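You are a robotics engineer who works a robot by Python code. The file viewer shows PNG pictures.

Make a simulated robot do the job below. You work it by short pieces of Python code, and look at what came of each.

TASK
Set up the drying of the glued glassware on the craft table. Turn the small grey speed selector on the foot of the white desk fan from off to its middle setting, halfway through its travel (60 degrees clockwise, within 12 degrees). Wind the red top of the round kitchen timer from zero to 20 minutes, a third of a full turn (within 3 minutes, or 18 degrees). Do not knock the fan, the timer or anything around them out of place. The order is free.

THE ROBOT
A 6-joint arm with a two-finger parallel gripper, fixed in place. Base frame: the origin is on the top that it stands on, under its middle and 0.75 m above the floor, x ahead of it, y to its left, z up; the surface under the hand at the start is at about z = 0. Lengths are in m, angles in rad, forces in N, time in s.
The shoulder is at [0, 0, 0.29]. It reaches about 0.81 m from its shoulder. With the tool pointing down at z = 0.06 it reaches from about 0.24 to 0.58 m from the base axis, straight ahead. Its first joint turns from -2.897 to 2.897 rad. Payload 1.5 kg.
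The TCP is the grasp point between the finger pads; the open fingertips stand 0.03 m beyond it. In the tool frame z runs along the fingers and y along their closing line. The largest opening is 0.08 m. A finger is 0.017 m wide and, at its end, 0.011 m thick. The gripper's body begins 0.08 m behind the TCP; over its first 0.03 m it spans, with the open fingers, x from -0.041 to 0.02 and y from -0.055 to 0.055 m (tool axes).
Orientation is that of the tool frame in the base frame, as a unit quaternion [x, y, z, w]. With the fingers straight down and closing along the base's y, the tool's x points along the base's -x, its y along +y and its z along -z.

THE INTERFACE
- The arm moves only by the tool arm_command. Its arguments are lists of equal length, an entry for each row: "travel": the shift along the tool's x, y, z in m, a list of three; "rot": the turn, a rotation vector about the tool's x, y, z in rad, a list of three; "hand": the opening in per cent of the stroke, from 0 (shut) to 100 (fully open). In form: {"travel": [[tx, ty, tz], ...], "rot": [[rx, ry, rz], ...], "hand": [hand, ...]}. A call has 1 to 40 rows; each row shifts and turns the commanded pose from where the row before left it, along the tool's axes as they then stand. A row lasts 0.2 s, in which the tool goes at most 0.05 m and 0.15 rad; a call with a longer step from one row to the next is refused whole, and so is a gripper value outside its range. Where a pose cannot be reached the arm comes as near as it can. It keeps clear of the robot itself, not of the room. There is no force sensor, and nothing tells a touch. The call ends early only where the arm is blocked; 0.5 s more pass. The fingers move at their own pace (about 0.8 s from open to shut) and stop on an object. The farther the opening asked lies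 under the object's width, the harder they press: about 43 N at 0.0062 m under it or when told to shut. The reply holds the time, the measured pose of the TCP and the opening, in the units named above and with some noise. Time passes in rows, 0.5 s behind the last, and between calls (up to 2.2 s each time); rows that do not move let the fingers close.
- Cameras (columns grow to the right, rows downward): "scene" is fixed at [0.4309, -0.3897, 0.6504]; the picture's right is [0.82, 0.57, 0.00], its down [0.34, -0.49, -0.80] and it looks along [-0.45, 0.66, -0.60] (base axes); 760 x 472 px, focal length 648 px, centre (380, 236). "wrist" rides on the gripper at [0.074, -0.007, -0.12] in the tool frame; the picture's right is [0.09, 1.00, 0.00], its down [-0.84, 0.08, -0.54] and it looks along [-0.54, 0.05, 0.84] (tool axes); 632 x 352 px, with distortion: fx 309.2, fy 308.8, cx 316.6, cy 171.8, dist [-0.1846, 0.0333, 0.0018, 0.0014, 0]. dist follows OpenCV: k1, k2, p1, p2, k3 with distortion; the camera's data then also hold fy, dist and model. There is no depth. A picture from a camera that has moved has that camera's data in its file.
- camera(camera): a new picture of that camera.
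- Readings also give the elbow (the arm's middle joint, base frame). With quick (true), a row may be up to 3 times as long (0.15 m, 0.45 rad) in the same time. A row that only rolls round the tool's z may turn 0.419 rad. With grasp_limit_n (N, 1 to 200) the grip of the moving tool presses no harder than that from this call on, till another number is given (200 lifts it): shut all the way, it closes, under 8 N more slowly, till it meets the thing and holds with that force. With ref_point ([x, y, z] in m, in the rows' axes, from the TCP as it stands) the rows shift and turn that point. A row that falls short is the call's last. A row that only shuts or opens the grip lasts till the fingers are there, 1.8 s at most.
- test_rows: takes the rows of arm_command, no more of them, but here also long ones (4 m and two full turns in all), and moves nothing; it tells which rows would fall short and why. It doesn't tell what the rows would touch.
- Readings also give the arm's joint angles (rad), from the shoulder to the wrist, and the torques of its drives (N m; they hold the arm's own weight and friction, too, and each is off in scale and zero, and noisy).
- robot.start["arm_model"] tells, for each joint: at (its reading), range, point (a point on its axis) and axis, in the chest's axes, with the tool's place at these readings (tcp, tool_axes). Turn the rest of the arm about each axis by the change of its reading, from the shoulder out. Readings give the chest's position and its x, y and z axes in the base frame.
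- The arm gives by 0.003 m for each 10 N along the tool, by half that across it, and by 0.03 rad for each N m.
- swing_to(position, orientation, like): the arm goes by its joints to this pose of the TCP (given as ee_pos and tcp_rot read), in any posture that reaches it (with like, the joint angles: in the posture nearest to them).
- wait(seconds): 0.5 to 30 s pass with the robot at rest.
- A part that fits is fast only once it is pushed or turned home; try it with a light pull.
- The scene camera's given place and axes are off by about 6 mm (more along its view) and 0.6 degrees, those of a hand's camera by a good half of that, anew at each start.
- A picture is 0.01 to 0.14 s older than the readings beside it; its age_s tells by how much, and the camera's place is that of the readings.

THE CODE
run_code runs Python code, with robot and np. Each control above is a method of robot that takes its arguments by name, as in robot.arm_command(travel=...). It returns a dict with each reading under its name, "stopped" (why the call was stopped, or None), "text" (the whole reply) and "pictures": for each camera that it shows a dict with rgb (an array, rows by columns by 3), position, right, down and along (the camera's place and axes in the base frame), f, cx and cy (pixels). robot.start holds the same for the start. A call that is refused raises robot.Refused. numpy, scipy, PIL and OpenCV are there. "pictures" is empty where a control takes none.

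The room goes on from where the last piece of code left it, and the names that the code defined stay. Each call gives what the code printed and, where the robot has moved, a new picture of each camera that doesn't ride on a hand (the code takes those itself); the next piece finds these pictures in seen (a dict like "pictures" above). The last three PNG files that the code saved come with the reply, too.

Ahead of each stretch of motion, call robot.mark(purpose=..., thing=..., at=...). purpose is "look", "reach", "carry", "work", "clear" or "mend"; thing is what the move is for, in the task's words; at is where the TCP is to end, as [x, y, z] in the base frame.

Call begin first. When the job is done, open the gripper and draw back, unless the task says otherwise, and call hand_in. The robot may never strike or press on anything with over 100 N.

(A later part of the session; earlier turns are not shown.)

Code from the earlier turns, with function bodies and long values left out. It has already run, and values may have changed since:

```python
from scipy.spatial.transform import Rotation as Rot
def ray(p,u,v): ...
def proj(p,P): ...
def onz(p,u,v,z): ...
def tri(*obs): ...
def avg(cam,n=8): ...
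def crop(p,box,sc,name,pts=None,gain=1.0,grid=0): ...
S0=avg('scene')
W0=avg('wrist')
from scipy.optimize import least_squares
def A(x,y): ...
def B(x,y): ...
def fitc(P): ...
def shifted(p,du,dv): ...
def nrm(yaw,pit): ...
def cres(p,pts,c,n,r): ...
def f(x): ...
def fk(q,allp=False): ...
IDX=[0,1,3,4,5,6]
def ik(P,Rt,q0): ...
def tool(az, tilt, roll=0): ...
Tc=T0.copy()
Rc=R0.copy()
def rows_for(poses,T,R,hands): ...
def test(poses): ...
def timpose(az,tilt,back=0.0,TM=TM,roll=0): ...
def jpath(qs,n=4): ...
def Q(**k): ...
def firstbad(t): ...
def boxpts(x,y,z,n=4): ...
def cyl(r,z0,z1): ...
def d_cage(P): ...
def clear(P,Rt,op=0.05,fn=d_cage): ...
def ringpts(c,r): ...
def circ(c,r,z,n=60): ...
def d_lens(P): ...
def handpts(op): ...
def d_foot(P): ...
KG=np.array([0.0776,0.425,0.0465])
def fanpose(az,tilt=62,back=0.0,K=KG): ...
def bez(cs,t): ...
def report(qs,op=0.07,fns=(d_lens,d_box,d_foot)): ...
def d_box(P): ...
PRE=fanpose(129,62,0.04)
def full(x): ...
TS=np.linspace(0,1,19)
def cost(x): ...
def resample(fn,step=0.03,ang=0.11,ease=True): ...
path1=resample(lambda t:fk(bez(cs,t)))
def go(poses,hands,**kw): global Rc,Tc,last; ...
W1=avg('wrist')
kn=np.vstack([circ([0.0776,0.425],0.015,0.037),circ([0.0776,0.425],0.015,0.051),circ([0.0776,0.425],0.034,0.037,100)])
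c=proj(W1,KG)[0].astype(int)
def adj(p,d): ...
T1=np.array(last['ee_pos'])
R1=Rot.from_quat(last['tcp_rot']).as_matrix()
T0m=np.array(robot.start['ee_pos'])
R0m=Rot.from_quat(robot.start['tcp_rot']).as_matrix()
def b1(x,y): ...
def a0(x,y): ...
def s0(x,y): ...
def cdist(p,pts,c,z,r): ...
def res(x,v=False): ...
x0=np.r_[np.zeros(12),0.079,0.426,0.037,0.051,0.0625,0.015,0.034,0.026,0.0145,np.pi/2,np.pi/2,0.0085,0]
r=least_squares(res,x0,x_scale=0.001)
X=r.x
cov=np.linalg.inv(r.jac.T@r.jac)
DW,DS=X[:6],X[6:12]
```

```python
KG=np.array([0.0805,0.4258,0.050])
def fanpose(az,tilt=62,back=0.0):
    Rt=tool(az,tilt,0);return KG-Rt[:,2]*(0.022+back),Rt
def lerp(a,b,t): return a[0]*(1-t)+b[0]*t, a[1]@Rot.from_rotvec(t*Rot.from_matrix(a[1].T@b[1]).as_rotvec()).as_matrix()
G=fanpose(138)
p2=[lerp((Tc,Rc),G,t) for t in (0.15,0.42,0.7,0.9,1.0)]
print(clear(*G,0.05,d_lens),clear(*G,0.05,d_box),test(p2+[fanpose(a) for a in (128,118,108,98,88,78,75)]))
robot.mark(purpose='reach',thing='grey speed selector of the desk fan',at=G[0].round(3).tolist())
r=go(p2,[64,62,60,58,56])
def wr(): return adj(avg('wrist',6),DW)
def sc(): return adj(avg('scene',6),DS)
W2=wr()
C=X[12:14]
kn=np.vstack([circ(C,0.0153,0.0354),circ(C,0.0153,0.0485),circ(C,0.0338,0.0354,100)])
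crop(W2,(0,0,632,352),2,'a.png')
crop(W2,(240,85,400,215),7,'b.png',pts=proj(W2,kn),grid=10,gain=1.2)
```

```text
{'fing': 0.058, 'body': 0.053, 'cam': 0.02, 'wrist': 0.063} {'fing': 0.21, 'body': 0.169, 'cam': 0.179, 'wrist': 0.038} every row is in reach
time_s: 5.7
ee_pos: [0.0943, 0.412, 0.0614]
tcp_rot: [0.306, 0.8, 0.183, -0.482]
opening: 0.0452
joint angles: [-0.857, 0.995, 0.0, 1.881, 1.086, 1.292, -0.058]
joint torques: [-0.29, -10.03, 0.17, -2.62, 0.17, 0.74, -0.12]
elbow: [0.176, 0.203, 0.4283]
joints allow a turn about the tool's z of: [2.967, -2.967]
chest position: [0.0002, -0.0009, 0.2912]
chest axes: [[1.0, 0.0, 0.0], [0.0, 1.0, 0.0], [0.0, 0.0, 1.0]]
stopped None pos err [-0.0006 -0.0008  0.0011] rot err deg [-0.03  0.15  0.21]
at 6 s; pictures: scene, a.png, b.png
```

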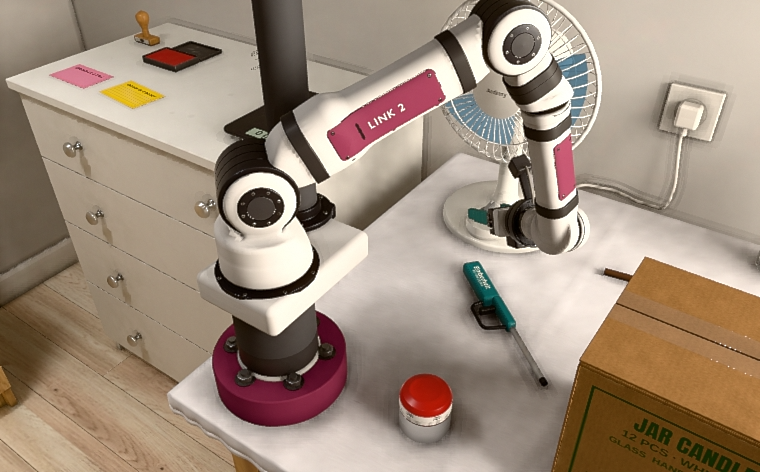

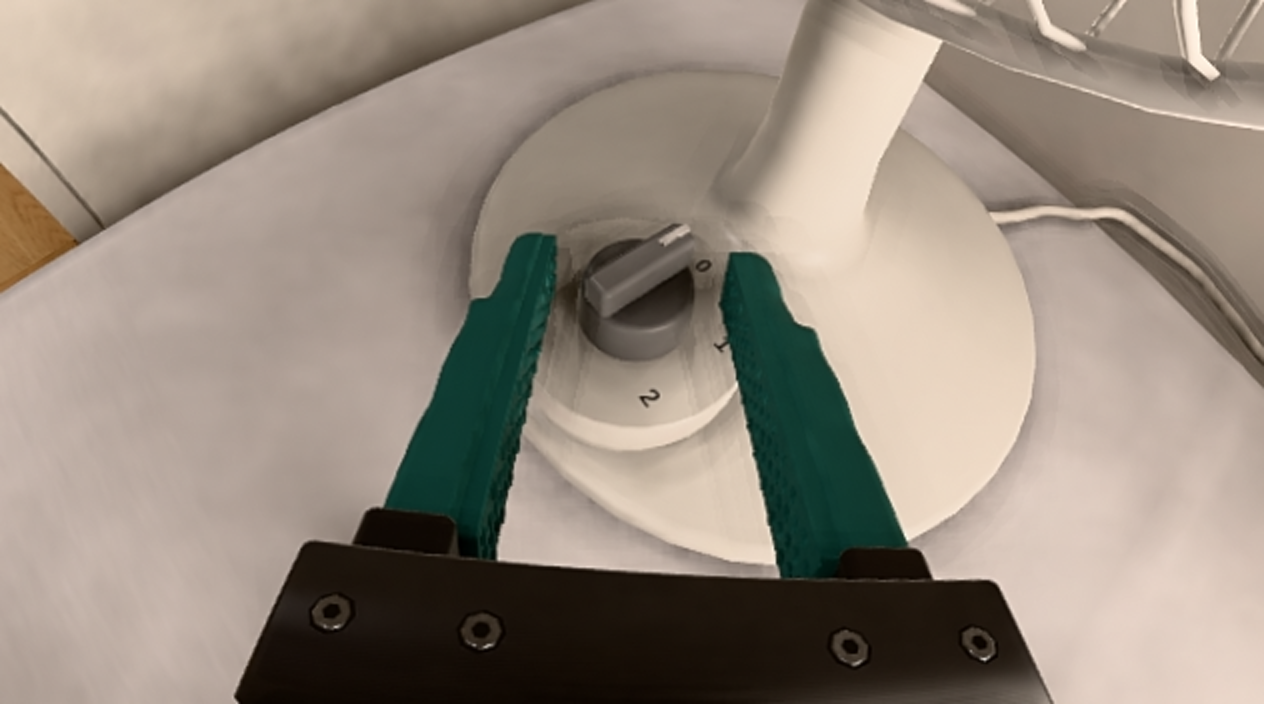

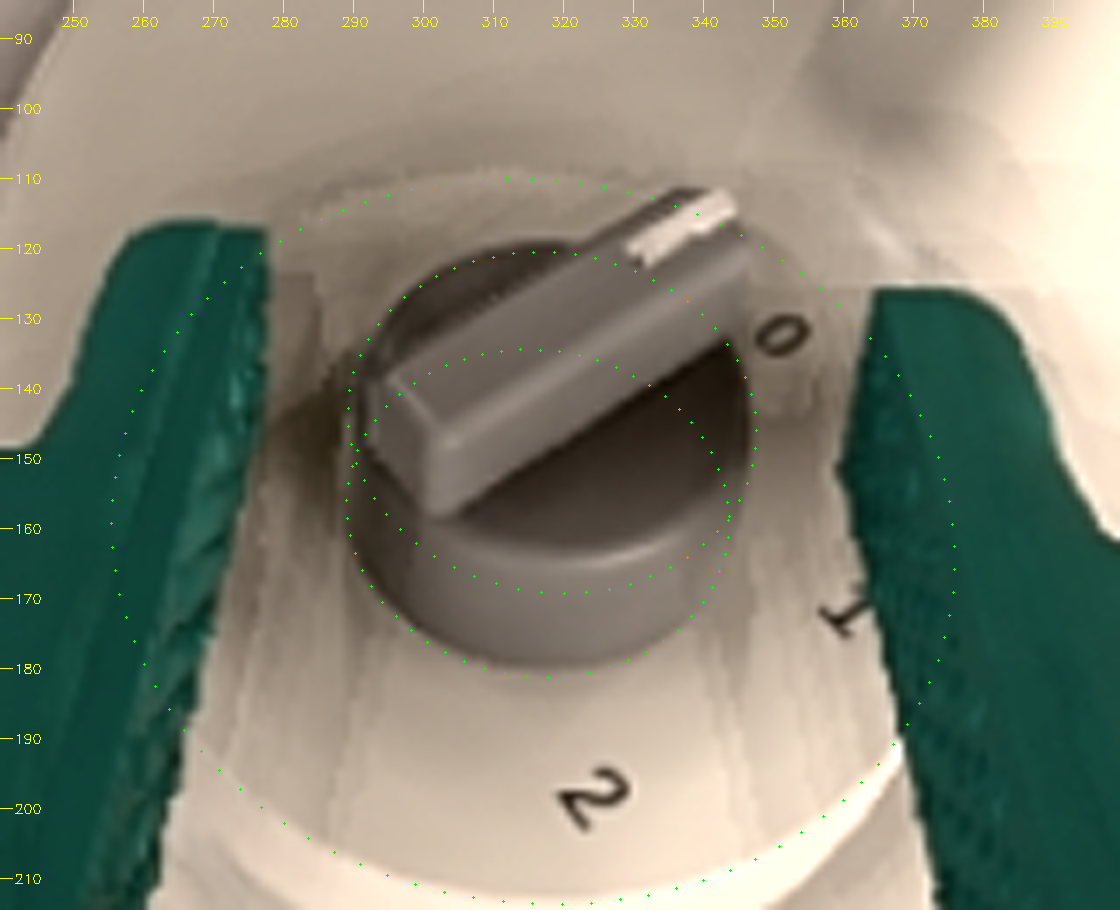

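```python
robot.mark(purpose='work',thing='grey speed selector of the desk fan',at=fanpose(78)[0].round(3).tolist())
r=go([(Tc,Rc)],0,grasp_limit_n=28)
W3=wr()
crop(W3,(240,85,400,215),7,'b.png',pts=proj(W3,kn),grid=10,gain=1.2)
```

```text
time_s: 6.9
ee_pos: [0.094, 0.4118, 0.0614]
tcp_rot: [0.306, 0.8, 0.183, -0.482]
opening: 0.0313
joint angles: [-0.857, 0.995, 0.0, 1.881, 1.084, 1.293, -0.058]
joint torques: [-0.26, -9.73, -0.01, -3.11, 0.23, 0.78, -0.06]
elbow: [0.176, 0.203, 0.4283]
joints allow a turn about the tool's z of: [2.967, -2.967]
chest position: [0.0002, -0.0009, 0.2912]
chest axes: [[1.0, 0.0, 0.0], [0.0, 1.0, 0.0], [0.0, 0.0, 1.0]]
stopped None pos err [-0.0009 -0.001   0.0011] rot err deg [-0.03  0.15  0.21]
at 7 s; pictures: scene, b.png
```

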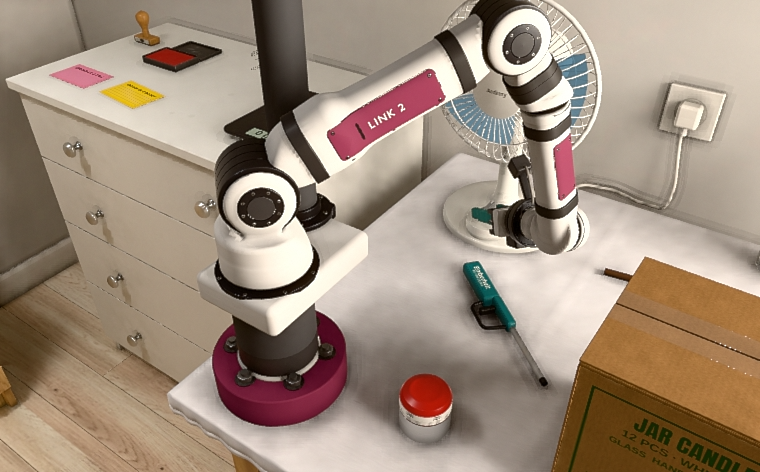

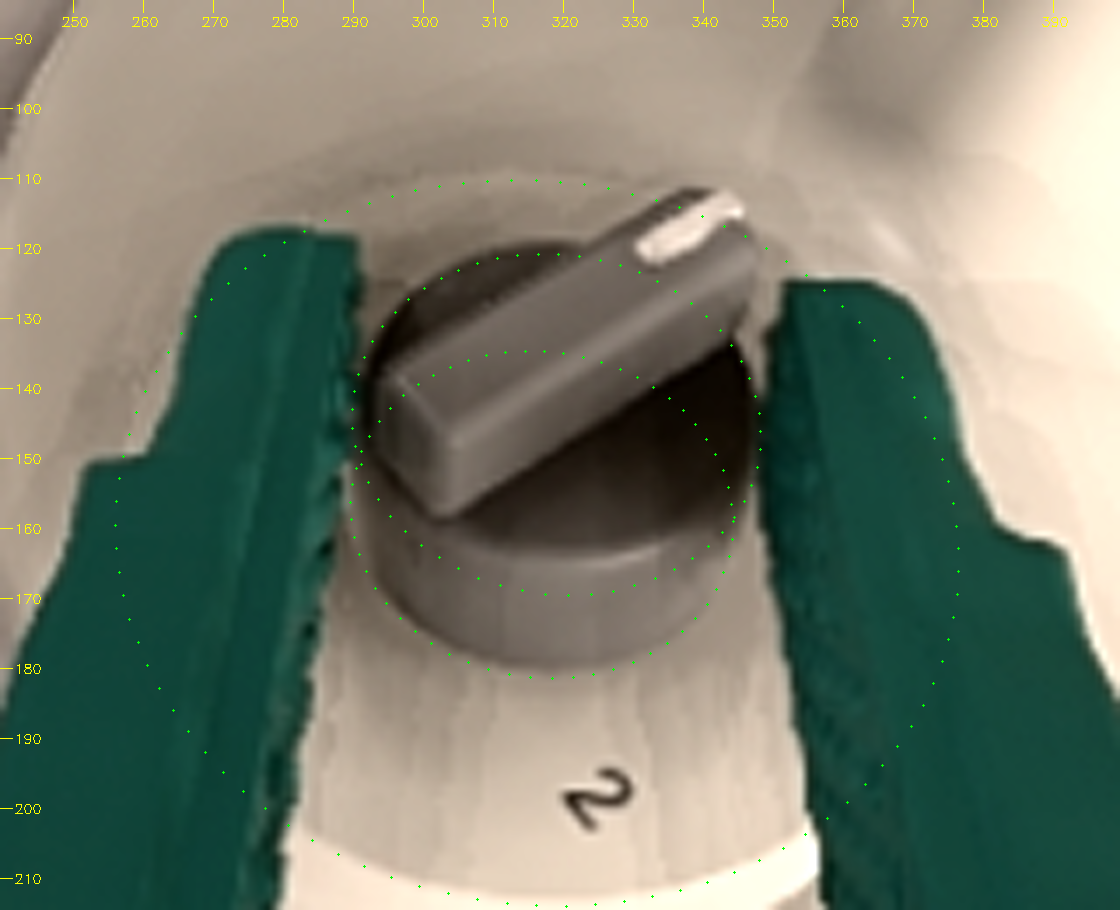

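```python
def eased(n):
    w=np.ones(n);w[0]=w[-1]=0.35;w[1]=w[-2]=0.75;return np.cumsum(w)/w.sum()
r=go([fanpose(138-60.5*t) for t in eased(14)],0)
W4=wr();S4=sc()
crop(W4,(0,0,632,352),2,'a.png')
crop(W4,(240,85,400,215),7,'b.png',pts=proj(W4,kn),grid=10,gain=1.2)
```

```text
time_s: 10.0
ee_pos: [0.0754, 0.4054, 0.0611]
tcp_rot: [0.667, 0.538, 0.402, -0.322]
opening: 0.0313
joint angles: [-1.417, 0.937, 0.0, 2.473, 2.719, 1.614, -0.466]
joint torques: [-1.08, -8.45, 0.33, -2.03, -0.25, 0.54, -0.13]
elbow: [0.0388, 0.2575, 0.4448]
joints allow a turn about the tool's z of: [3.316, -2.443]
chest position: [0.0002, -0.0009, 0.2912]
chest axes: [[1.0, 0.0, 0.0], [0.0, 1.0, 0.0], [0.0, 0.0, 1.0]]
stopped None pos err [-0.0009 -0.0014  0.0008] rot err deg [-0.02 -0.17  0.18]
at 14 s; pictures: scene, a.png, b.png
```

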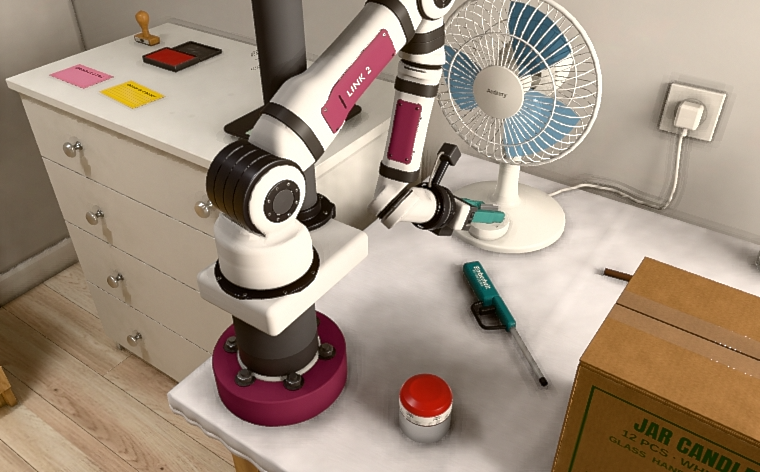

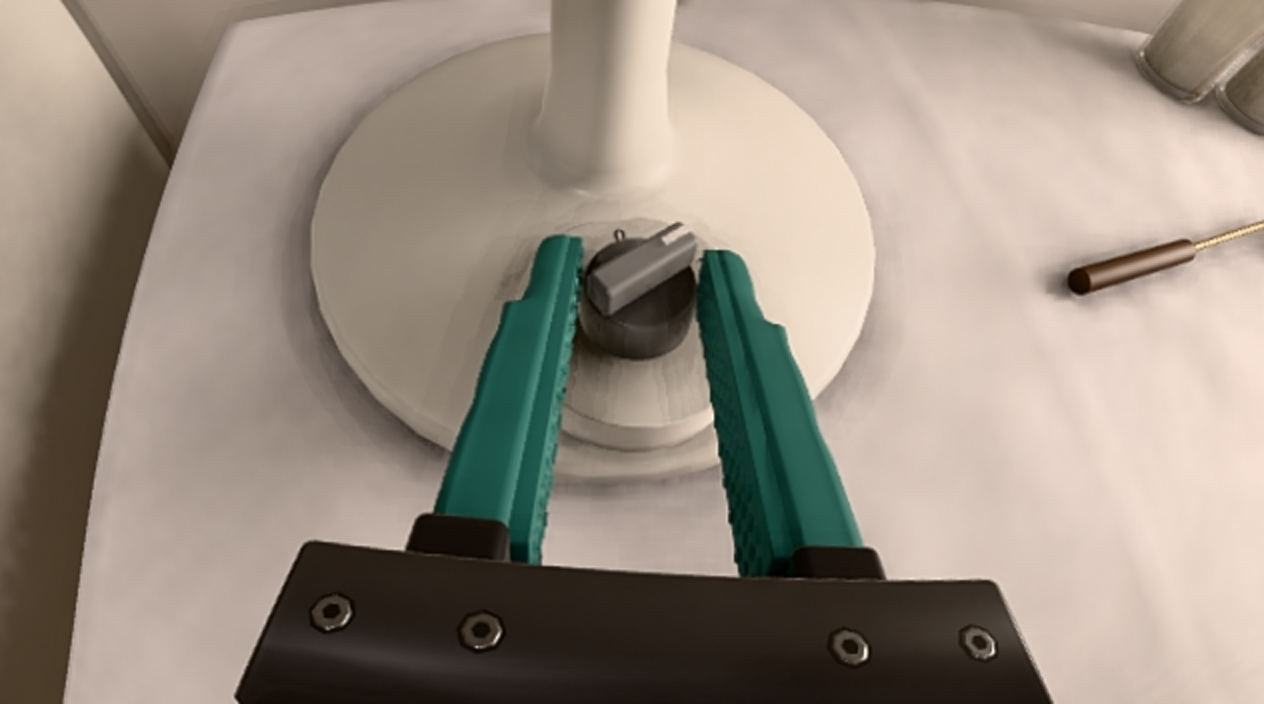

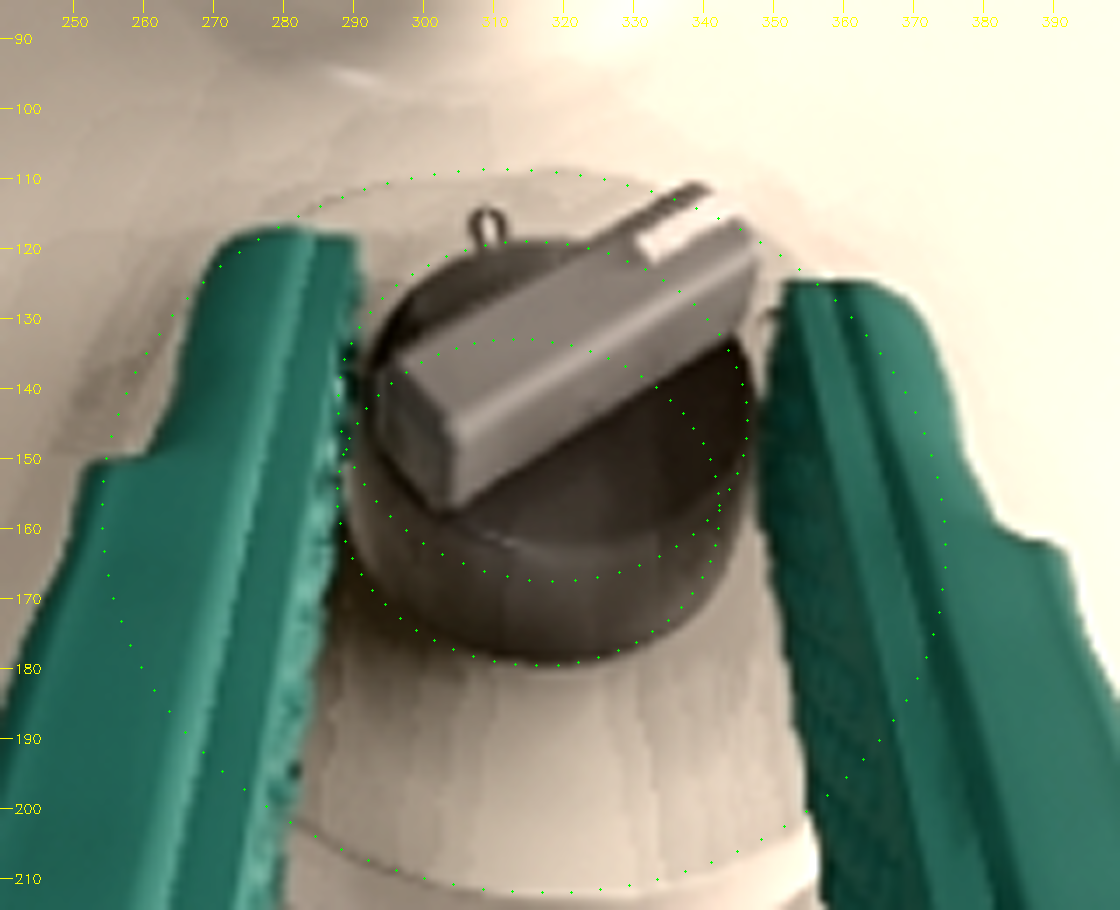

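```python
Sa=adj(S0,DS);Wa=adj(W0,DW)
print(tri((Sa,425.3,388.5),(Wa,40.5,269.5)))
S5=adj(avg('scene',16),DS)
crop(S5,(390,365,462,450),12,'a.png',grid=10,gain=1.1)
crop(S5,(395,398,457,432),18,'b.png',grid=10,gain=1.0)
```

```text
(array([0.19329902, 0.04162985, 0.06077024]), [0.0004, 0.0004])
at 21 s; pictures: a.png, b.png
```

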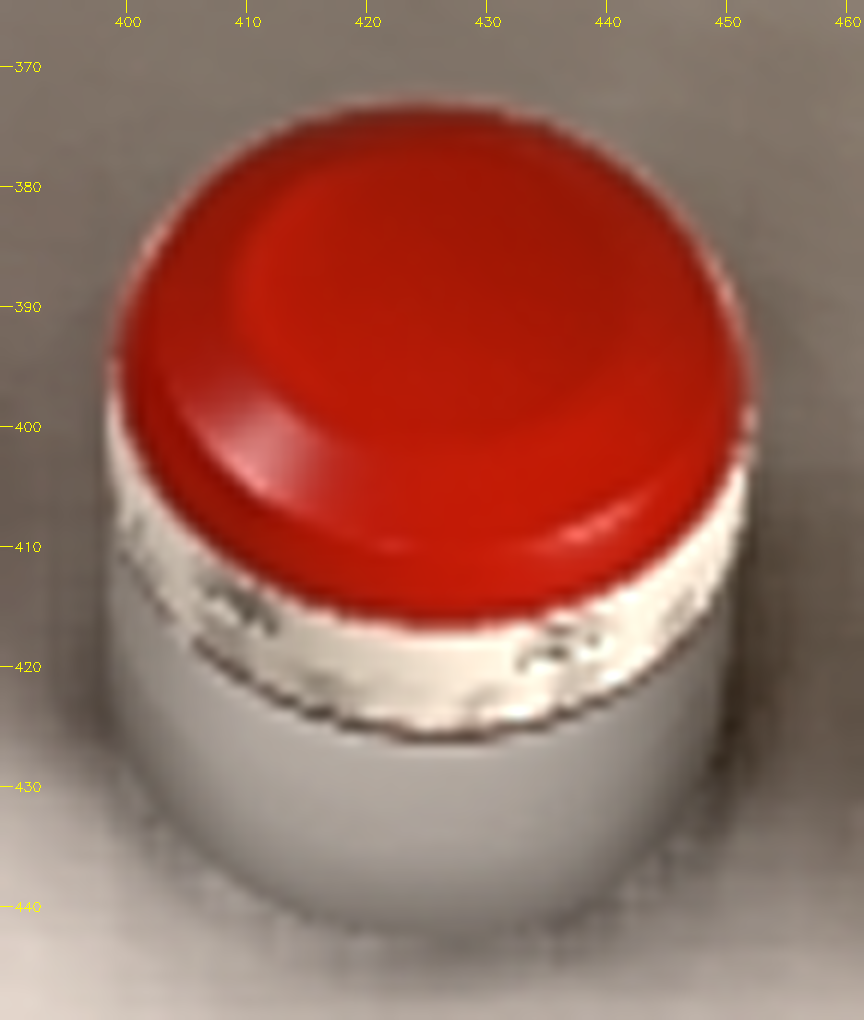

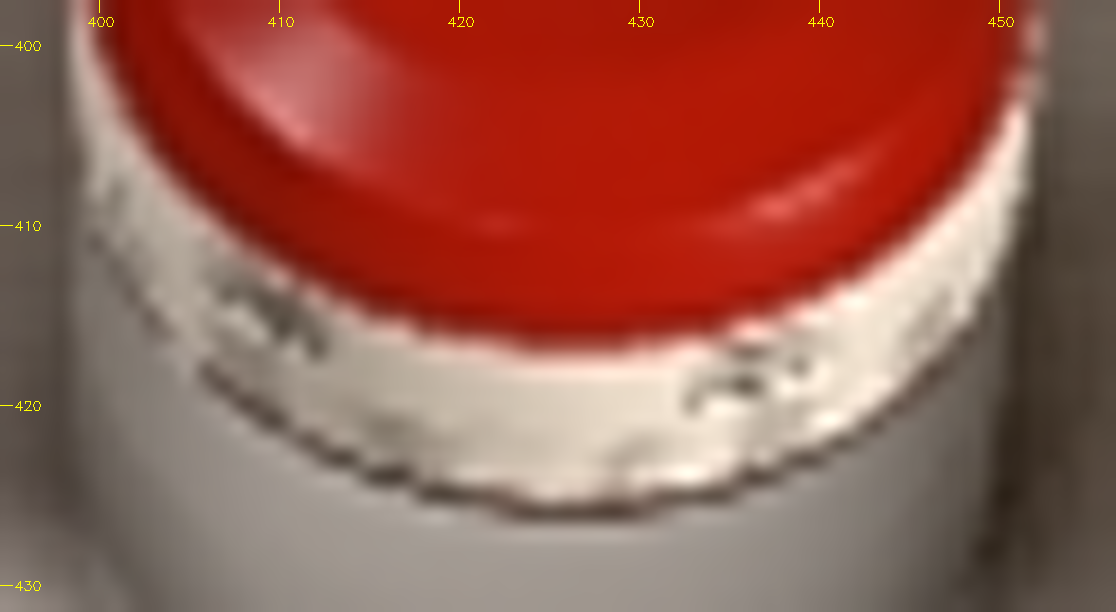

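```python
def sa(x,y): return (390+x/12-.5,365+y/12-.5)
def wb(x,y): return (15+x/12-.5,215+y/12-.5)
def rest(x):
    c=x[:2];r,zs,zb,zt,rt,z0=x[2:];o=[]
    o+=cdist(S5,[sa(*q) for q in[(135,580),(210,655),(320,715),(440,738),(560,718),(660,660)]],c,zs,r)
    o+=cdist(S5,[sa(*q) for q in[(110,380),(160,510),(260,592),(440,630),(600,598),(715,510),(755,390)]],c,zb,r)
    o+=cdist(S5,[sa(*q) for q in[(125,760),(250,885),(440,937),(600,895),(715,770)]],c,z0,r)
    o+=cdist(Wa,[wb(*q) for q in[(290,315),(380,335),(480,385),(570,460),(635,535),(660,590)]],c,zs,r)
    o+=cdist(Wa,[wb(*q) for q in[(200,408),(300,425),(400,470),(500,555),(570,645)]],c,zb,r)
    o+=cdist(Wa,[wb(*q) for q in[(420,162),(520,160),(620,195),(720,275),(775,370)]],c,z0,r)
    o+=cdist(S5,[sa(*q) for q in[(235,290),(300,405),(440,450),(580,405),(630,300)]],c,zt,rt)
    o+=list((c-[0.1933,0.0416])*0.5)+[(z0-0.001)*1.0,(zt-0.0608)]
    return o
r=least_squares(rest,[0.193,0.042,0.03,0.03,0.045,0.06,0.018,0.0]);print(r.x.round(4),np.abs(r.fun).max());TX=r.x
TC=TX[:2]
tp=np.vstack([circ(TC,TX[2],z) for z in (TX[7],TX[3],TX[4])]+[circ(TC,TX[6],TX[5])])
crop(S5,(390,365,462,450),10,'a.png',pts=proj(S5,tp))
crop(Wa,(15,215,95,290),10,'b.png',pts=proj(Wa,tp),gain=1.3)
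# azimuths of the printed numbers and the pointer
def azim(p,uv,c=TC,r=TX[2]):
    o,d=ray(p,*uv);oc=o[:2]-c;a=d[:2]@d[:2];b=oc@d[:2];disc=b*b-a*(oc@oc-r*r)
    t=(-b-np.sqrt(max(disc,0)))/a;P=o+t*d;return round(float(np.degrees(np.arctan2(P[1]-c[1],P[0]-c[0]))%360),1),round(float(P[2]),4)
print([azim(S5,q) for q in [(409.5,415),(436,418)]],[azim(Wa,q) for q in [(49,252),(63.3,266),(39.5,238)]])
```

```text
[0.1944 0.0414 0.031  0.0341 0.0493 0.0609 0.0189 0.0024] 0.0016892614706985262
[(266.2, 0.045), (324.7, 0.0457)] [(145.6, 0.0458), (89.7, 0.0462), (209.3, 0.0258)]
at 21 s; pictures: a.png, b.png
```

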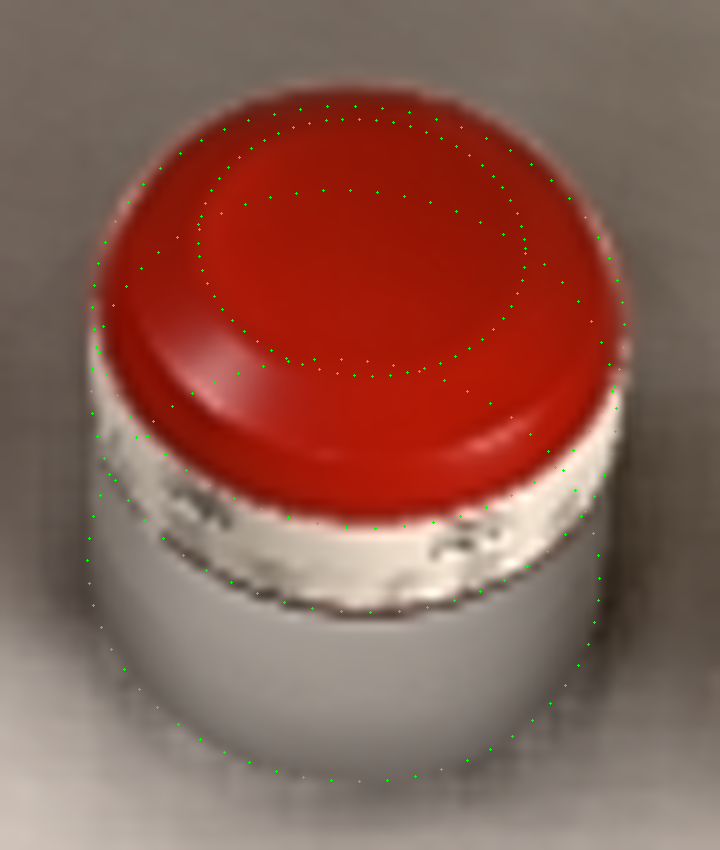

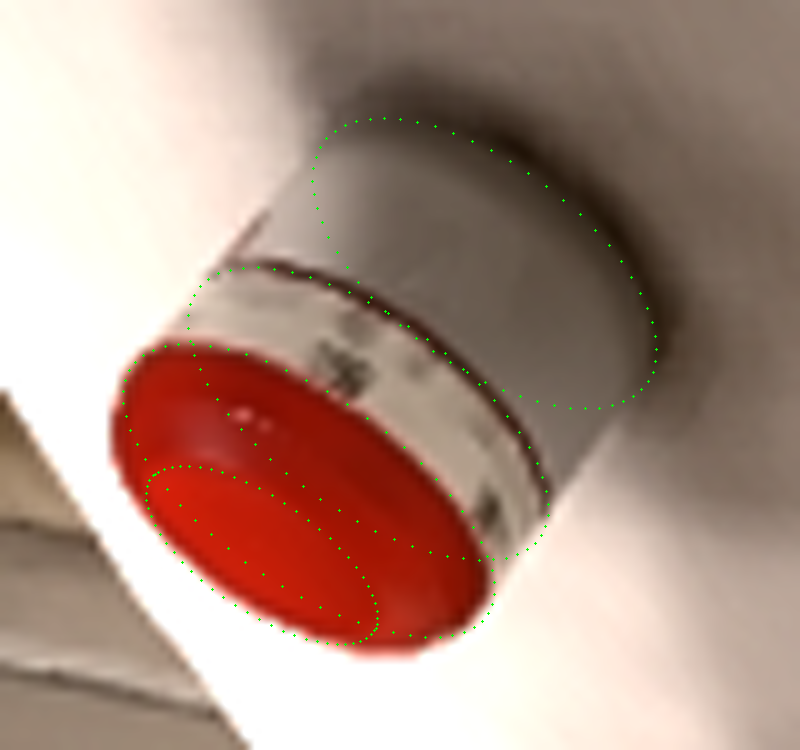

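```python
TILT=17
TG=np.array([0.1944,0.0414,0.0465])   # point on the timer's axis that the finger axis passes, 7 mm short of the tips
def timpose(az,back=0.0,tilt=None):
    Rt=tool(az,TILT if tilt is None else tilt,0);return TG-Rt[:,2]*(0.023+back),Rt
q=np.array([-0.5,0.45,0,2.5,-0.6,0.55,-0.45])
for a,b in ((253,0.05),(253,0),(223,0),(193,0),(163,0),(132,0),(132,0.05)):
    P,Rt=timpose(a,b);q,e=ik(P,Rt,q);print(a,b,q.round(2),round(e,4),clear(P,Rt,0.08,d_box))
qf=np.array(last['joint angles']);FE=(Tc.copy(),Rc.copy())
# first: back and up, off the selector
REL=(FE[0]+np.array([0.0,-0.016,0.024]),tool(79,58))
qrel,e=ik(*REL,qf);print('rel',qrel.round(2),e,clear(*REL,0.05,d_lens),clear(*REL,0.05,d_foot))
TPRE=timpose(253,0.045);qt,e=ik(*TPRE,np.array([-0.5,0.45,0,2.5,-0.6,0.55,-0.45]))
HP=np.vstack(list(handpts(0.08).values()))
def d_robot(P):
    lo=np.array([-0.09,-0.06,0.14]);hi=np.array([0.062,0.135,0.19]);d=np.maximum(lo-P,P-hi)
    d1=np.where((d>0).any(1),np.linalg.norm(np.maximum(d,0),axis=1),d.max(1))
    d2=np.hypot(P[:,0],P[:,1])-np.where(P[:,2]<0.06,0.09,0.07)
    return np.minimum(d1,d2)
def d_tim(P): return np.maximum(np.hypot(P[:,0]-TG[0],P[:,1]-TG[1])-.031,P[:,2]-.061)
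def cost2(x):
    cs=[qrel]+[full(c) for c in x.reshape(-1,6)]+[qt]
    qs=np.array([bez(cs,t) for t in TS]);out=[];Ps=[]
    for t,q in zip(TS,qs):
        P,Rt=fk(q);H=HP@Rt.T+P;Ps.append(P)
        out+=[60*max(0,0.045-d_lens(H).min()),60*max(0,0.04-d_box(H).min()),60*max(0,min(0.04,0.01+0.25*t)-d_foot(H).min()),60*max(0,0.04-d_robot(H).min()),
              60*max(0,min(0.04,0.015+0.2*(1-t))-d_tim(H).min()),20*max(0,q[3]-2.52),3*max(0,0.45-q[5])]
    return np.r_[out,np.diff(qs,axis=0).ravel()*0.6,np.diff(Ps,axis=0).ravel()*12]
x0=np.concatenate([(qrel*(1-t)+qt*t)[IDX] for t in (.25,.5,.75)])
r=least_squares(cost2,x0,max_nfev=40)
cs2=[qrel]+[full(c) for c in r.x.reshape(-1,6)]+[qt]
report([bez(cs2,t) for t in TS],0.08,(d_lens,d_box,d_foot,d_robot,d_tim))
def camat(P,Rt):
    q=dict(Wa);B0=R0m.T@np.stack([Wa['right'],Wa['down'],Wa['along']],1)
    q['position']=P+Rt@(R0m.T@(Wa['position']-T0m));q['right'],q['down'],q['along']=(Rt@B0).T;return q
for t in TS[6:]:
    c=camat(*fk(bez(cs2,t)));v=c['position']-TG
    print(round(t,2),proj(c,TG).round(),'az',round(np.degrees(np.arctan2(v[1],v[0]))),'hor',np.hypot(*v[:2]).round(3),'h',v[2].round(3))
```

```text
253 0.05 [-0.52  0.26  0.    2.44 -0.53  0.8  -0.69] 0.0 {'fing': 0.078, 'body': 0.074, 'cam': 0.122, 'wrist': 0.097}
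253 0 [-0.47  0.43  0.    2.49 -0.62  0.55 -0.49] 0.0 {'fing': 0.082, 'body': 0.078, 'cam': 0.122, 'wrist': 0.089}
223 0 [-0.35  0.46  0.    2.41 -0.38  0.64 -0.36] 0.0 {'fing': 0.08, 'body': 0.068, 'cam': 0.13, 'wrist': 0.061}
193 0 [-0.21  0.47  0.    2.38 -0.18  0.68 -0.18] 0.0 {'fing': 0.098, 'body': 0.066, 'cam': 0.142, 'wrist': 0.047}
163 0 [-0.08  0.46  0.    2.41  0.04  0.65  0.02] 0.0 {'fing': 0.092, 'body': 0.067, 'cam': 0.145, 'wrist': 0.048}
132 0 [0.05 0.43 0.   2.49 0.32 0.56 0.2 ] 0.0 {'fing': 0.079, 'body': 0.068, 'cam': 0.139, 'wrist': 0.07}
132 0.05 [0.09 0.26 0.   2.44 0.11 0.8  0.27] 0.0 {'fing': 0.069, 'body': 0.058, 'cam': 0.137, 'wrist': 0.078}
rel [-1.38  0.77  0.    2.56  2.73  1.42 -0.41] 1.938466185648146e-06 {'fing': 0.055, 'body': 0.078, 'cam': 0.05, 'wrist': 0.093} {'fing': 0.006, 'body': 0.062, 'cam': 0.125, 'wrist': 0.084}
[-1.38  0.77  2.56  2.73  1.42 -0.41] [0.076 0.391 0.084] tilt 58 [0.05, 0.23, 0.02, 0.007, 0.139]
[-1.21  0.64  2.54  2.48  1.14 -0.33] [0.079 0.391 0.099] tilt 54 [0.044, 0.21, 0.025, 0.037, 0.143]
[-1.08  0.53  2.52  2.23  0.93 -0.25] [0.087 0.375 0.111] tilt 50 [0.045, 0.189, 0.033, 0.064, 0.146]
[-0.98  0.44  2.51  1.98  0.77 -0.18] [0.097 0.351 0.118] tilt 45 [0.051, 0.172, 0.045, 0.08, 0.16]
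[-0.91  0.37  2.51  1.72  0.66 -0.13] [0.108 0.326 0.122] tilt 39 [0.062, 0.16, 0.053, 0.089, 0.156]
[-0.86  0.32  2.5   1.48  0.59 -0.11] [0.117 0.304 0.125] tilt 35 [0.074, 0.155, 0.051, 0.08, 0.142]
[-0.83  0.28  2.5   1.24  0.55 -0.11] [0.123 0.285 0.126] tilt 31 [0.086, 0.155, 0.05, 0.073, 0.127]
[-0.82  0.25  2.49  1.02  0.54 -0.15] [0.125 0.268 0.127] tilt 27 [0.098, 0.154, 0.049, 0.067, 0.119]
[-0.81  0.23  2.48  0.8   0.56 -0.21] [0.125 0.253 0.126] tilt 23 [0.111, 0.155, 0.049, 0.066, 0.116]
[-0.81  0.22  2.47  0.6   0.58 -0.3 ] [0.125 0.239 0.125] tilt 20 [0.125, 0.152, 0.05, 0.044, 0.108]
[-0.81  0.22  2.45  0.42  0.62 -0.42] [0.126 0.225 0.123] tilt 16 [0.141, 0.149, 0.05, 0.039, 0.099]
[-0.82  0.23  2.43  0.24  0.67 -0.54] [0.13  0.21  0.122] tilt 13 [0.157, 0.138, 0.051, 0.047, 0.092]
[-0.81  0.24  2.41  0.09  0.71 -0.67] [0.136 0.194 0.121] tilt 11 [0.173, 0.129, 0.052, 0.057, 0.085]
[-0.8   0.25  2.4  -0.05  0.75 -0.79] [0.146 0.179 0.12 ] tilt 10 [0.179, 0.12, 0.052, 0.058, 0.079]
[-0.78  0.26  2.38 -0.18  0.79 -0.89] [0.158 0.162 0.119] tilt 10 [0.183, 0.112, 0.052, 0.048, 0.071]
[-0.74  0.27  2.38 -0.29  0.81 -0.95] [0.172 0.143 0.118] tilt 12 [0.191, 0.103, 0.052, 0.056, 0.056]
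[-0.69  0.28  2.38 -0.38  0.81 -0.95] [0.185 0.12  0.117] tilt 14 [0.203, 0.092, 0.051, 0.069, 0.038]
[-0.61  0.28  2.41 -0.46  0.8  -0.86] [0.196 0.093 0.115] tilt 16 [0.22, 0.081, 0.051, 0.079, 0.024]
[-0.51  0.28  2.45 -0.53  0.77 -0.67] [0.2   0.06  0.112] tilt 17 [0.245, 0.074, 0.05, 0.084, 0.019]
0.33 [[ 58. 388.]] az 120 hor 0.238 h 0.209
0.39 [[ 14. 316.]] az 124 hor 0.218 h 0.205
0.44 [[-21. 238.]] az 127 hor 0.198 h 0.201
0.5 [[-38. 151.]] az 130 hor 0.176 h 0.198
0.56 [[-27.  61.]] az 132 hor 0.151 h 0.196
0.61 [[ 19. -18.]] az 132 hor 0.126 h 0.195
0.67 [[ 91. -68.]] az 128 hor 0.102 h 0.196
0.72 [[168. -85.]] az 120 hor 0.08 h 0.198
0.78 [[233. -73.]] az 108 hor 0.063 h 0.2
0.83 [[278. -39.]] az 91 hor 0.049 h 0.202
0.89 [[302.   5.]] az 71 hor 0.035 h 0.204
0.94 [[313.  55.]] az 35 hor 0.018 h 0.204
1.0 [[320. 109.]] az -76 hor 0.018 h 0.203
at 21 s; pictures: none, as the robot has not moved
```

```python
REL=(FE[0]+np.array([0.001,-0.009,0.027]),tool(80,57))
qrel,e=ik(*REL,qf);print('rel',qrel.round(2),e,clear(*REL,0.05,d_lens),clear(*REL,0.05,d_foot),clear(*REL,0.05,d_robot))
TV=0.45
def cost3(x):
    cs=[qrel]+[full(c) for c in x.reshape(-1,6)]+[qt]
    c=camat(*fk(bez(cs,TV)));u,v=proj(c,TG)[0];w=c['position']-TG
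    return np.r_[cost2(x),0.02*max(0,85-u),0.02*max(0,u-130),0.02*max(0,v-240),0.02*max(0,80-v),20*max(0,0.17-np.hypot(*w[:2]))]
r=least_squares(cost3,r.x,max_nfev=40)
cs2=[qrel]+[full(c) for c in r.x.reshape(-1,6)]+[qt]
report([bez(cs2,t) for t in TS],0.08,(d_lens,d_box,d_foot,d_robot,d_tim))
c=camat(*fk(bez(cs2,TV)));print(proj(c,TG),c['position']-TG)
pa=[lerp(FE,REL,t) for t in (0.25,0.62,1.0)]
pb=resample(lambda t:fk(bez(cs2,t*TV)),step=0.03,ang=0.12)
pc=resample(lambda t:fk(bez(cs2,TV+t*(1-TV))),step=0.03,ang=0.12);pc[-1]=TPRE
print(len(pb),len(pc))
print(test(pa+pb+pc+[timpose(a) for a in (253,223,193,163,131)]))
```

```text
rel [-1.36  0.74  0.    2.54  2.74  1.33 -0.38] 3.3216167648821403e-12 {'fing': 0.049, 'body': 0.07, 'cam': 0.041, 'wrist': 0.085} {'fing': 0.007, 'body': 0.067, 'cam': 0.129, 'wrist': 0.089} {'fing': 0.189, 'body': 0.146, 'cam': 0.165, 'wrist': 0.017}
[-1.36  0.74  2.54  2.74  1.33 -0.38] [0.077 0.398 0.087] tilt 57 [0.041, 0.229, 0.021, 0.017, 0.146]
[-1.18  0.64  2.52  2.43  1.09 -0.26] [0.081 0.388 0.095] tilt 52 [0.043, 0.206, 0.023, 0.039, 0.142]
[-1.03  0.55  2.52  2.13  0.9  -0.15] [0.091 0.362 0.101] tilt 47 [0.054, 0.178, 0.037, 0.063, 0.142]
[-0.9   0.47  2.52  1.84  0.76 -0.06] [0.104 0.33  0.105] tilt 42 [0.073, 0.157, 0.042, 0.077, 0.142]
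[-0.81  0.41  2.52  1.58  0.67  0.02] [0.117 0.298 0.107] tilt 37 [0.095, 0.146, 0.043, 0.072, 0.132]
[-0.74  0.35  2.52  1.32  0.61  0.06] [0.128 0.269 0.109] tilt 32 [0.119, 0.137, 0.041, 0.065, 0.118]
[-0.69  0.31  2.52  1.08  0.58  0.07] [0.136 0.245 0.111] tilt 28 [0.136, 0.134, 0.04, 0.058, 0.104]
[-0.67  0.27  2.52  0.86  0.57  0.05] [0.142 0.225 0.112] tilt 24 [0.149, 0.133, 0.04, 0.057, 0.096]
[-0.65  0.25  2.51  0.65  0.57 -0.01] [0.146 0.208 0.114] tilt 20 [0.161, 0.131, 0.042, 0.053, 0.083]
[-0.65  0.23  2.49  0.46  0.59 -0.1 ] [0.15  0.193 0.116] tilt 16 [0.174, 0.13, 0.044, 0.041, 0.066]
[-0.65  0.22  2.48  0.29  0.62 -0.22] [0.155 0.18  0.118] tilt 13 [0.185, 0.124, 0.047, 0.046, 0.058]
[-0.66  0.21  2.46  0.14  0.65 -0.36] [0.161 0.169 0.119] tilt 10 [0.192, 0.118, 0.051, 0.052, 0.05]
[-0.66  0.21  2.44 -0.01  0.69 -0.5 ] [0.168 0.159 0.121] tilt 8 [0.201, 0.106, 0.055, 0.065, 0.046]
[-0.67  0.22  2.42 -0.13  0.72 -0.65] [0.177 0.149 0.122] tilt 7 [0.212, 0.096, 0.058, 0.069, 0.046]
[-0.67  0.23  2.4  -0.24  0.74 -0.77] [0.186 0.138 0.123] tilt 7 [0.212, 0.089, 0.059, 0.069, 0.047]
[-0.65  0.24  2.39 -0.33  0.76 -0.85] [0.195 0.126 0.122] tilt 9 [0.214, 0.083, 0.059, 0.077, 0.044]
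[-0.63  0.25  2.4  -0.41  0.77 -0.88] [0.202 0.11  0.121] tilt 12 [0.22, 0.078, 0.058, 0.084, 0.036]
[-0.58  0.26  2.41 -0.48  0.78 -0.83] [0.205 0.088 0.117] tilt 14 [0.229, 0.074, 0.055, 0.087, 0.028]
[-0.51  0.28  2.45 -0.53  0.77 -0.67] [0.2   0.06  0.112] tilt 17 [0.245, 0.074, 0.05, 0.084, 0.019]
[[ 78.79691239 243.50520898]] [-0.09831135  0.13355465  0.1971563 ]
16 19
REF travel must be a list of 1 to 40 entries
at 21 s; pictures: none, as the robot has not moved
```

```python
def resample2(fn,step,ang,w0=(0.35,0.75),w1=(0.75,0.35)):
    ts=np.linspace(0,1,201);ps=[fn(t) for t in ts]
    d=[max(np.linalg.norm(b[0]-a[0])/step,Rot.from_matrix(a[1].T@b[1]).magnitude()/ang) for a,b in zip(ps[:-1],ps[1:])]
    s=np.r_[0,np.cumsum(d)];n=int(np.ceil(s[-1]-sum(w0)-sum(w1)))
    w=np.r_[w0,np.ones(max(n,0)),w1];u=np.cumsum(w)/w.sum()*s[-1]
    return [fn(float(np.interp(x,s,ts))) for x in u]
pa=[lerp(FE,REL,t) for t in (0.2,0.55,1.0)]
pb=resample2(lambda t:fk(bez(cs2,t*TV)),0.035,0.14,w0=(0.6,))
pc=resample2(lambda t:fk(bez(cs2,TV+t*(1-TV))),0.035,0.14);pc[-1]=TPRE
print(len(pb),len(pc))
print(test(pa+pb+pc[1::2]+[TPRE]+[timpose(a) for a in (253,223,193,163,131)]))
```

```text
14 17
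every row is in reach
at 23 s; pictures: scene
```

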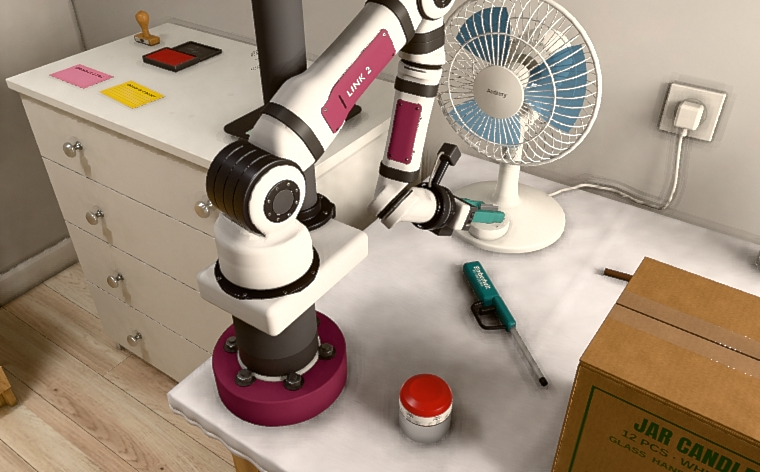

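```python
robot.mark(purpose='clear',thing='grey speed selector of the desk fan',at=REL[0].round(3).tolist())
r=go([FE]+pa,[62,62,66,70])
W6=wr()
c=proj(W6,[*C,0.048])[0].astype(int)
crop(W6,(c[0]-80,c[1]-65,c[0]+80,c[1]+65),7,'b.png',pts=proj(W6,np.vstack([kn]+[[[C[0]+s*np.cos(np.radians(30)),C[1]+s*np.sin(np.radians(30)),0.0613]] for s in np.linspace(-.0143,.0143,12)])),grid=10)
```

```text
time_s: 25.2
ee_pos: [0.0767, 0.3959, 0.0866]
tcp_rot: [0.674, 0.565, 0.365, -0.305]
opening: 0.0558
joint angles: [-1.368, 0.738, 0.0, 2.539, 2.742, 1.33, -0.379]
joint torques: [-0.16, -6.96, -0.1, -1.58, -0.08, 0.78, -0.17]
elbow: [0.0443, 0.2191, 0.493]
joints allow a turn about the tool's z of: [3.316, -2.618]
chest position: [0.0002, -0.0009, 0.2912]
chest axes: [[1.0, 0.0, 0.0], [0.0, 1.0, 0.0], [0.0, 0.0, 1.0]]
stopped None pos err [-0.0006 -0.0019 -0.0007] rot err deg [-0.2  -0.04 -0.1 ]
at 27 s; pictures: scene, b.png
```

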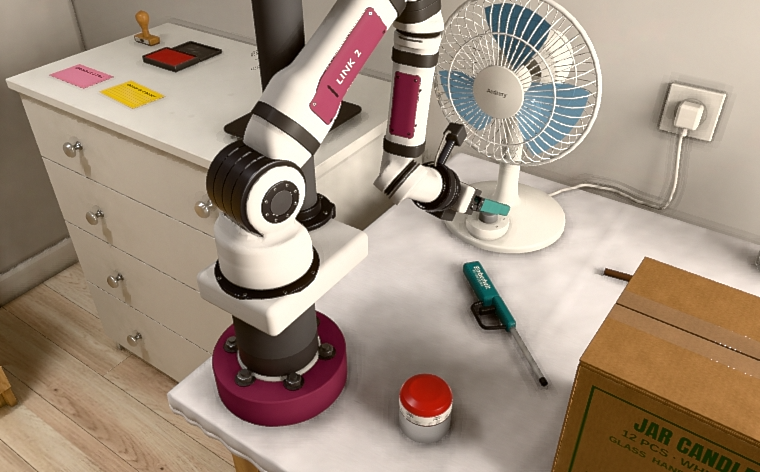

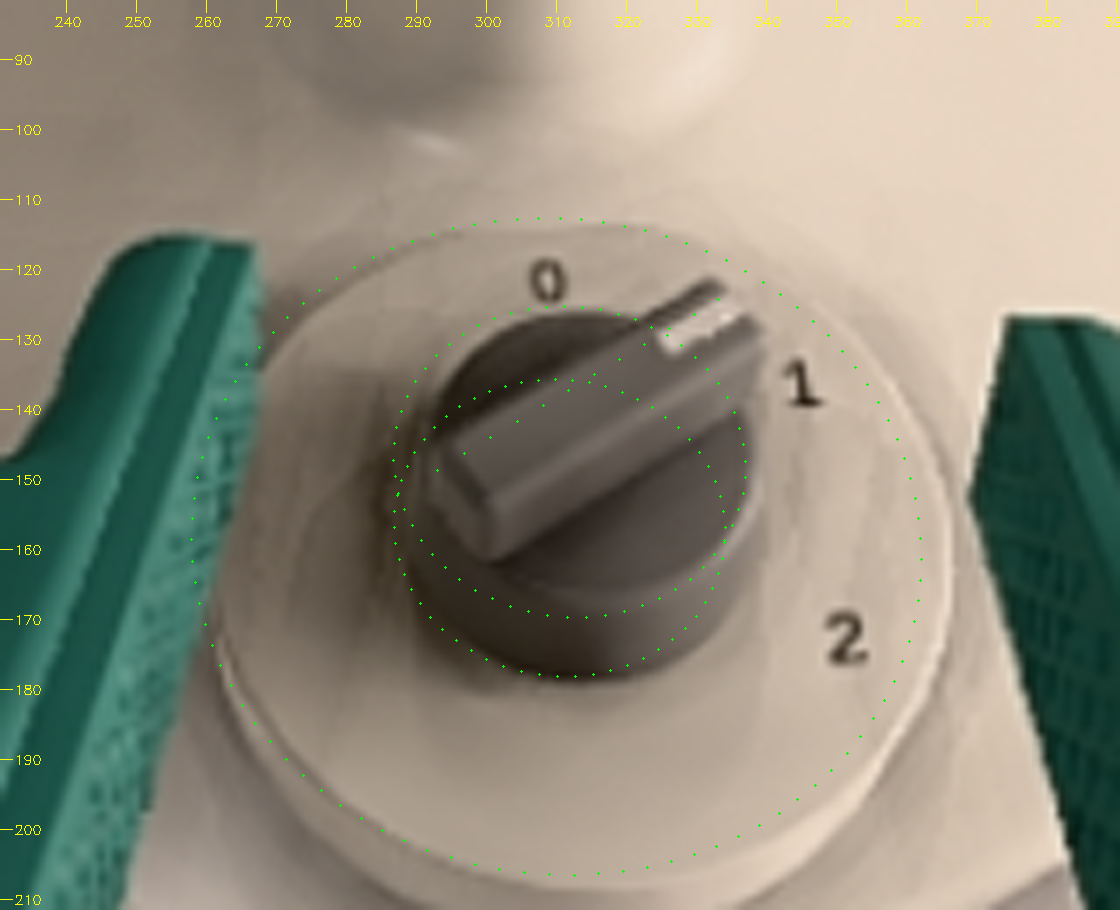

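```python
robot.mark(purpose='reach',thing='red top of the kitchen timer',at=pb[-1][0].round(3).tolist())
r=go(pb,np.linspace(70,100,len(pb)))
W7=wr()
crop(W7,(0,0,632,352),2,'a.png')
c=proj(W7,[*TC,0.035])[0].astype(int)
crop(W7,(max(c[0]-60,0),c[1]-60,c[0]+60,min(c[1]+60,352)),8,'b.png',grid=10,gain=1.3)
crop(W7,(max(c[0]-60,0),c[1]-60,c[0]+60,min(c[1]+60,352)),8,'c.png',pts=proj(W7,tp),gain=1.3)
```

```text
time_s: 30.7
ee_pos: [0.1455, 0.2048, 0.1134]
tcp_rot: [0.094, 0.981, 0.133, -0.107]
opening: 0.0779
joint angles: [-0.648, 0.243, 0.0, 2.51, 0.639, 0.574, -0.024]
joint torques: [-0.3, -4.6, 0.05, -4.16, 0.04, 0.17, -0.07]
elbow: [0.0788, 0.0612, 0.5735]
joints allow a turn about the tool's z of: [2.967, -2.967]
chest position: [0.0002, -0.0009, 0.2912]
chest axes: [[1.0, 0.0, 0.0], [0.0, 1.0, 0.0], [0.0, 0.0, 1.0]]
stopped None pos err [-0.0013 -0.0012 -0.001 ] rot err deg [0.02 0.06 0.03]
at 33 s; pictures: scene, a.png, b.png, c.png
```

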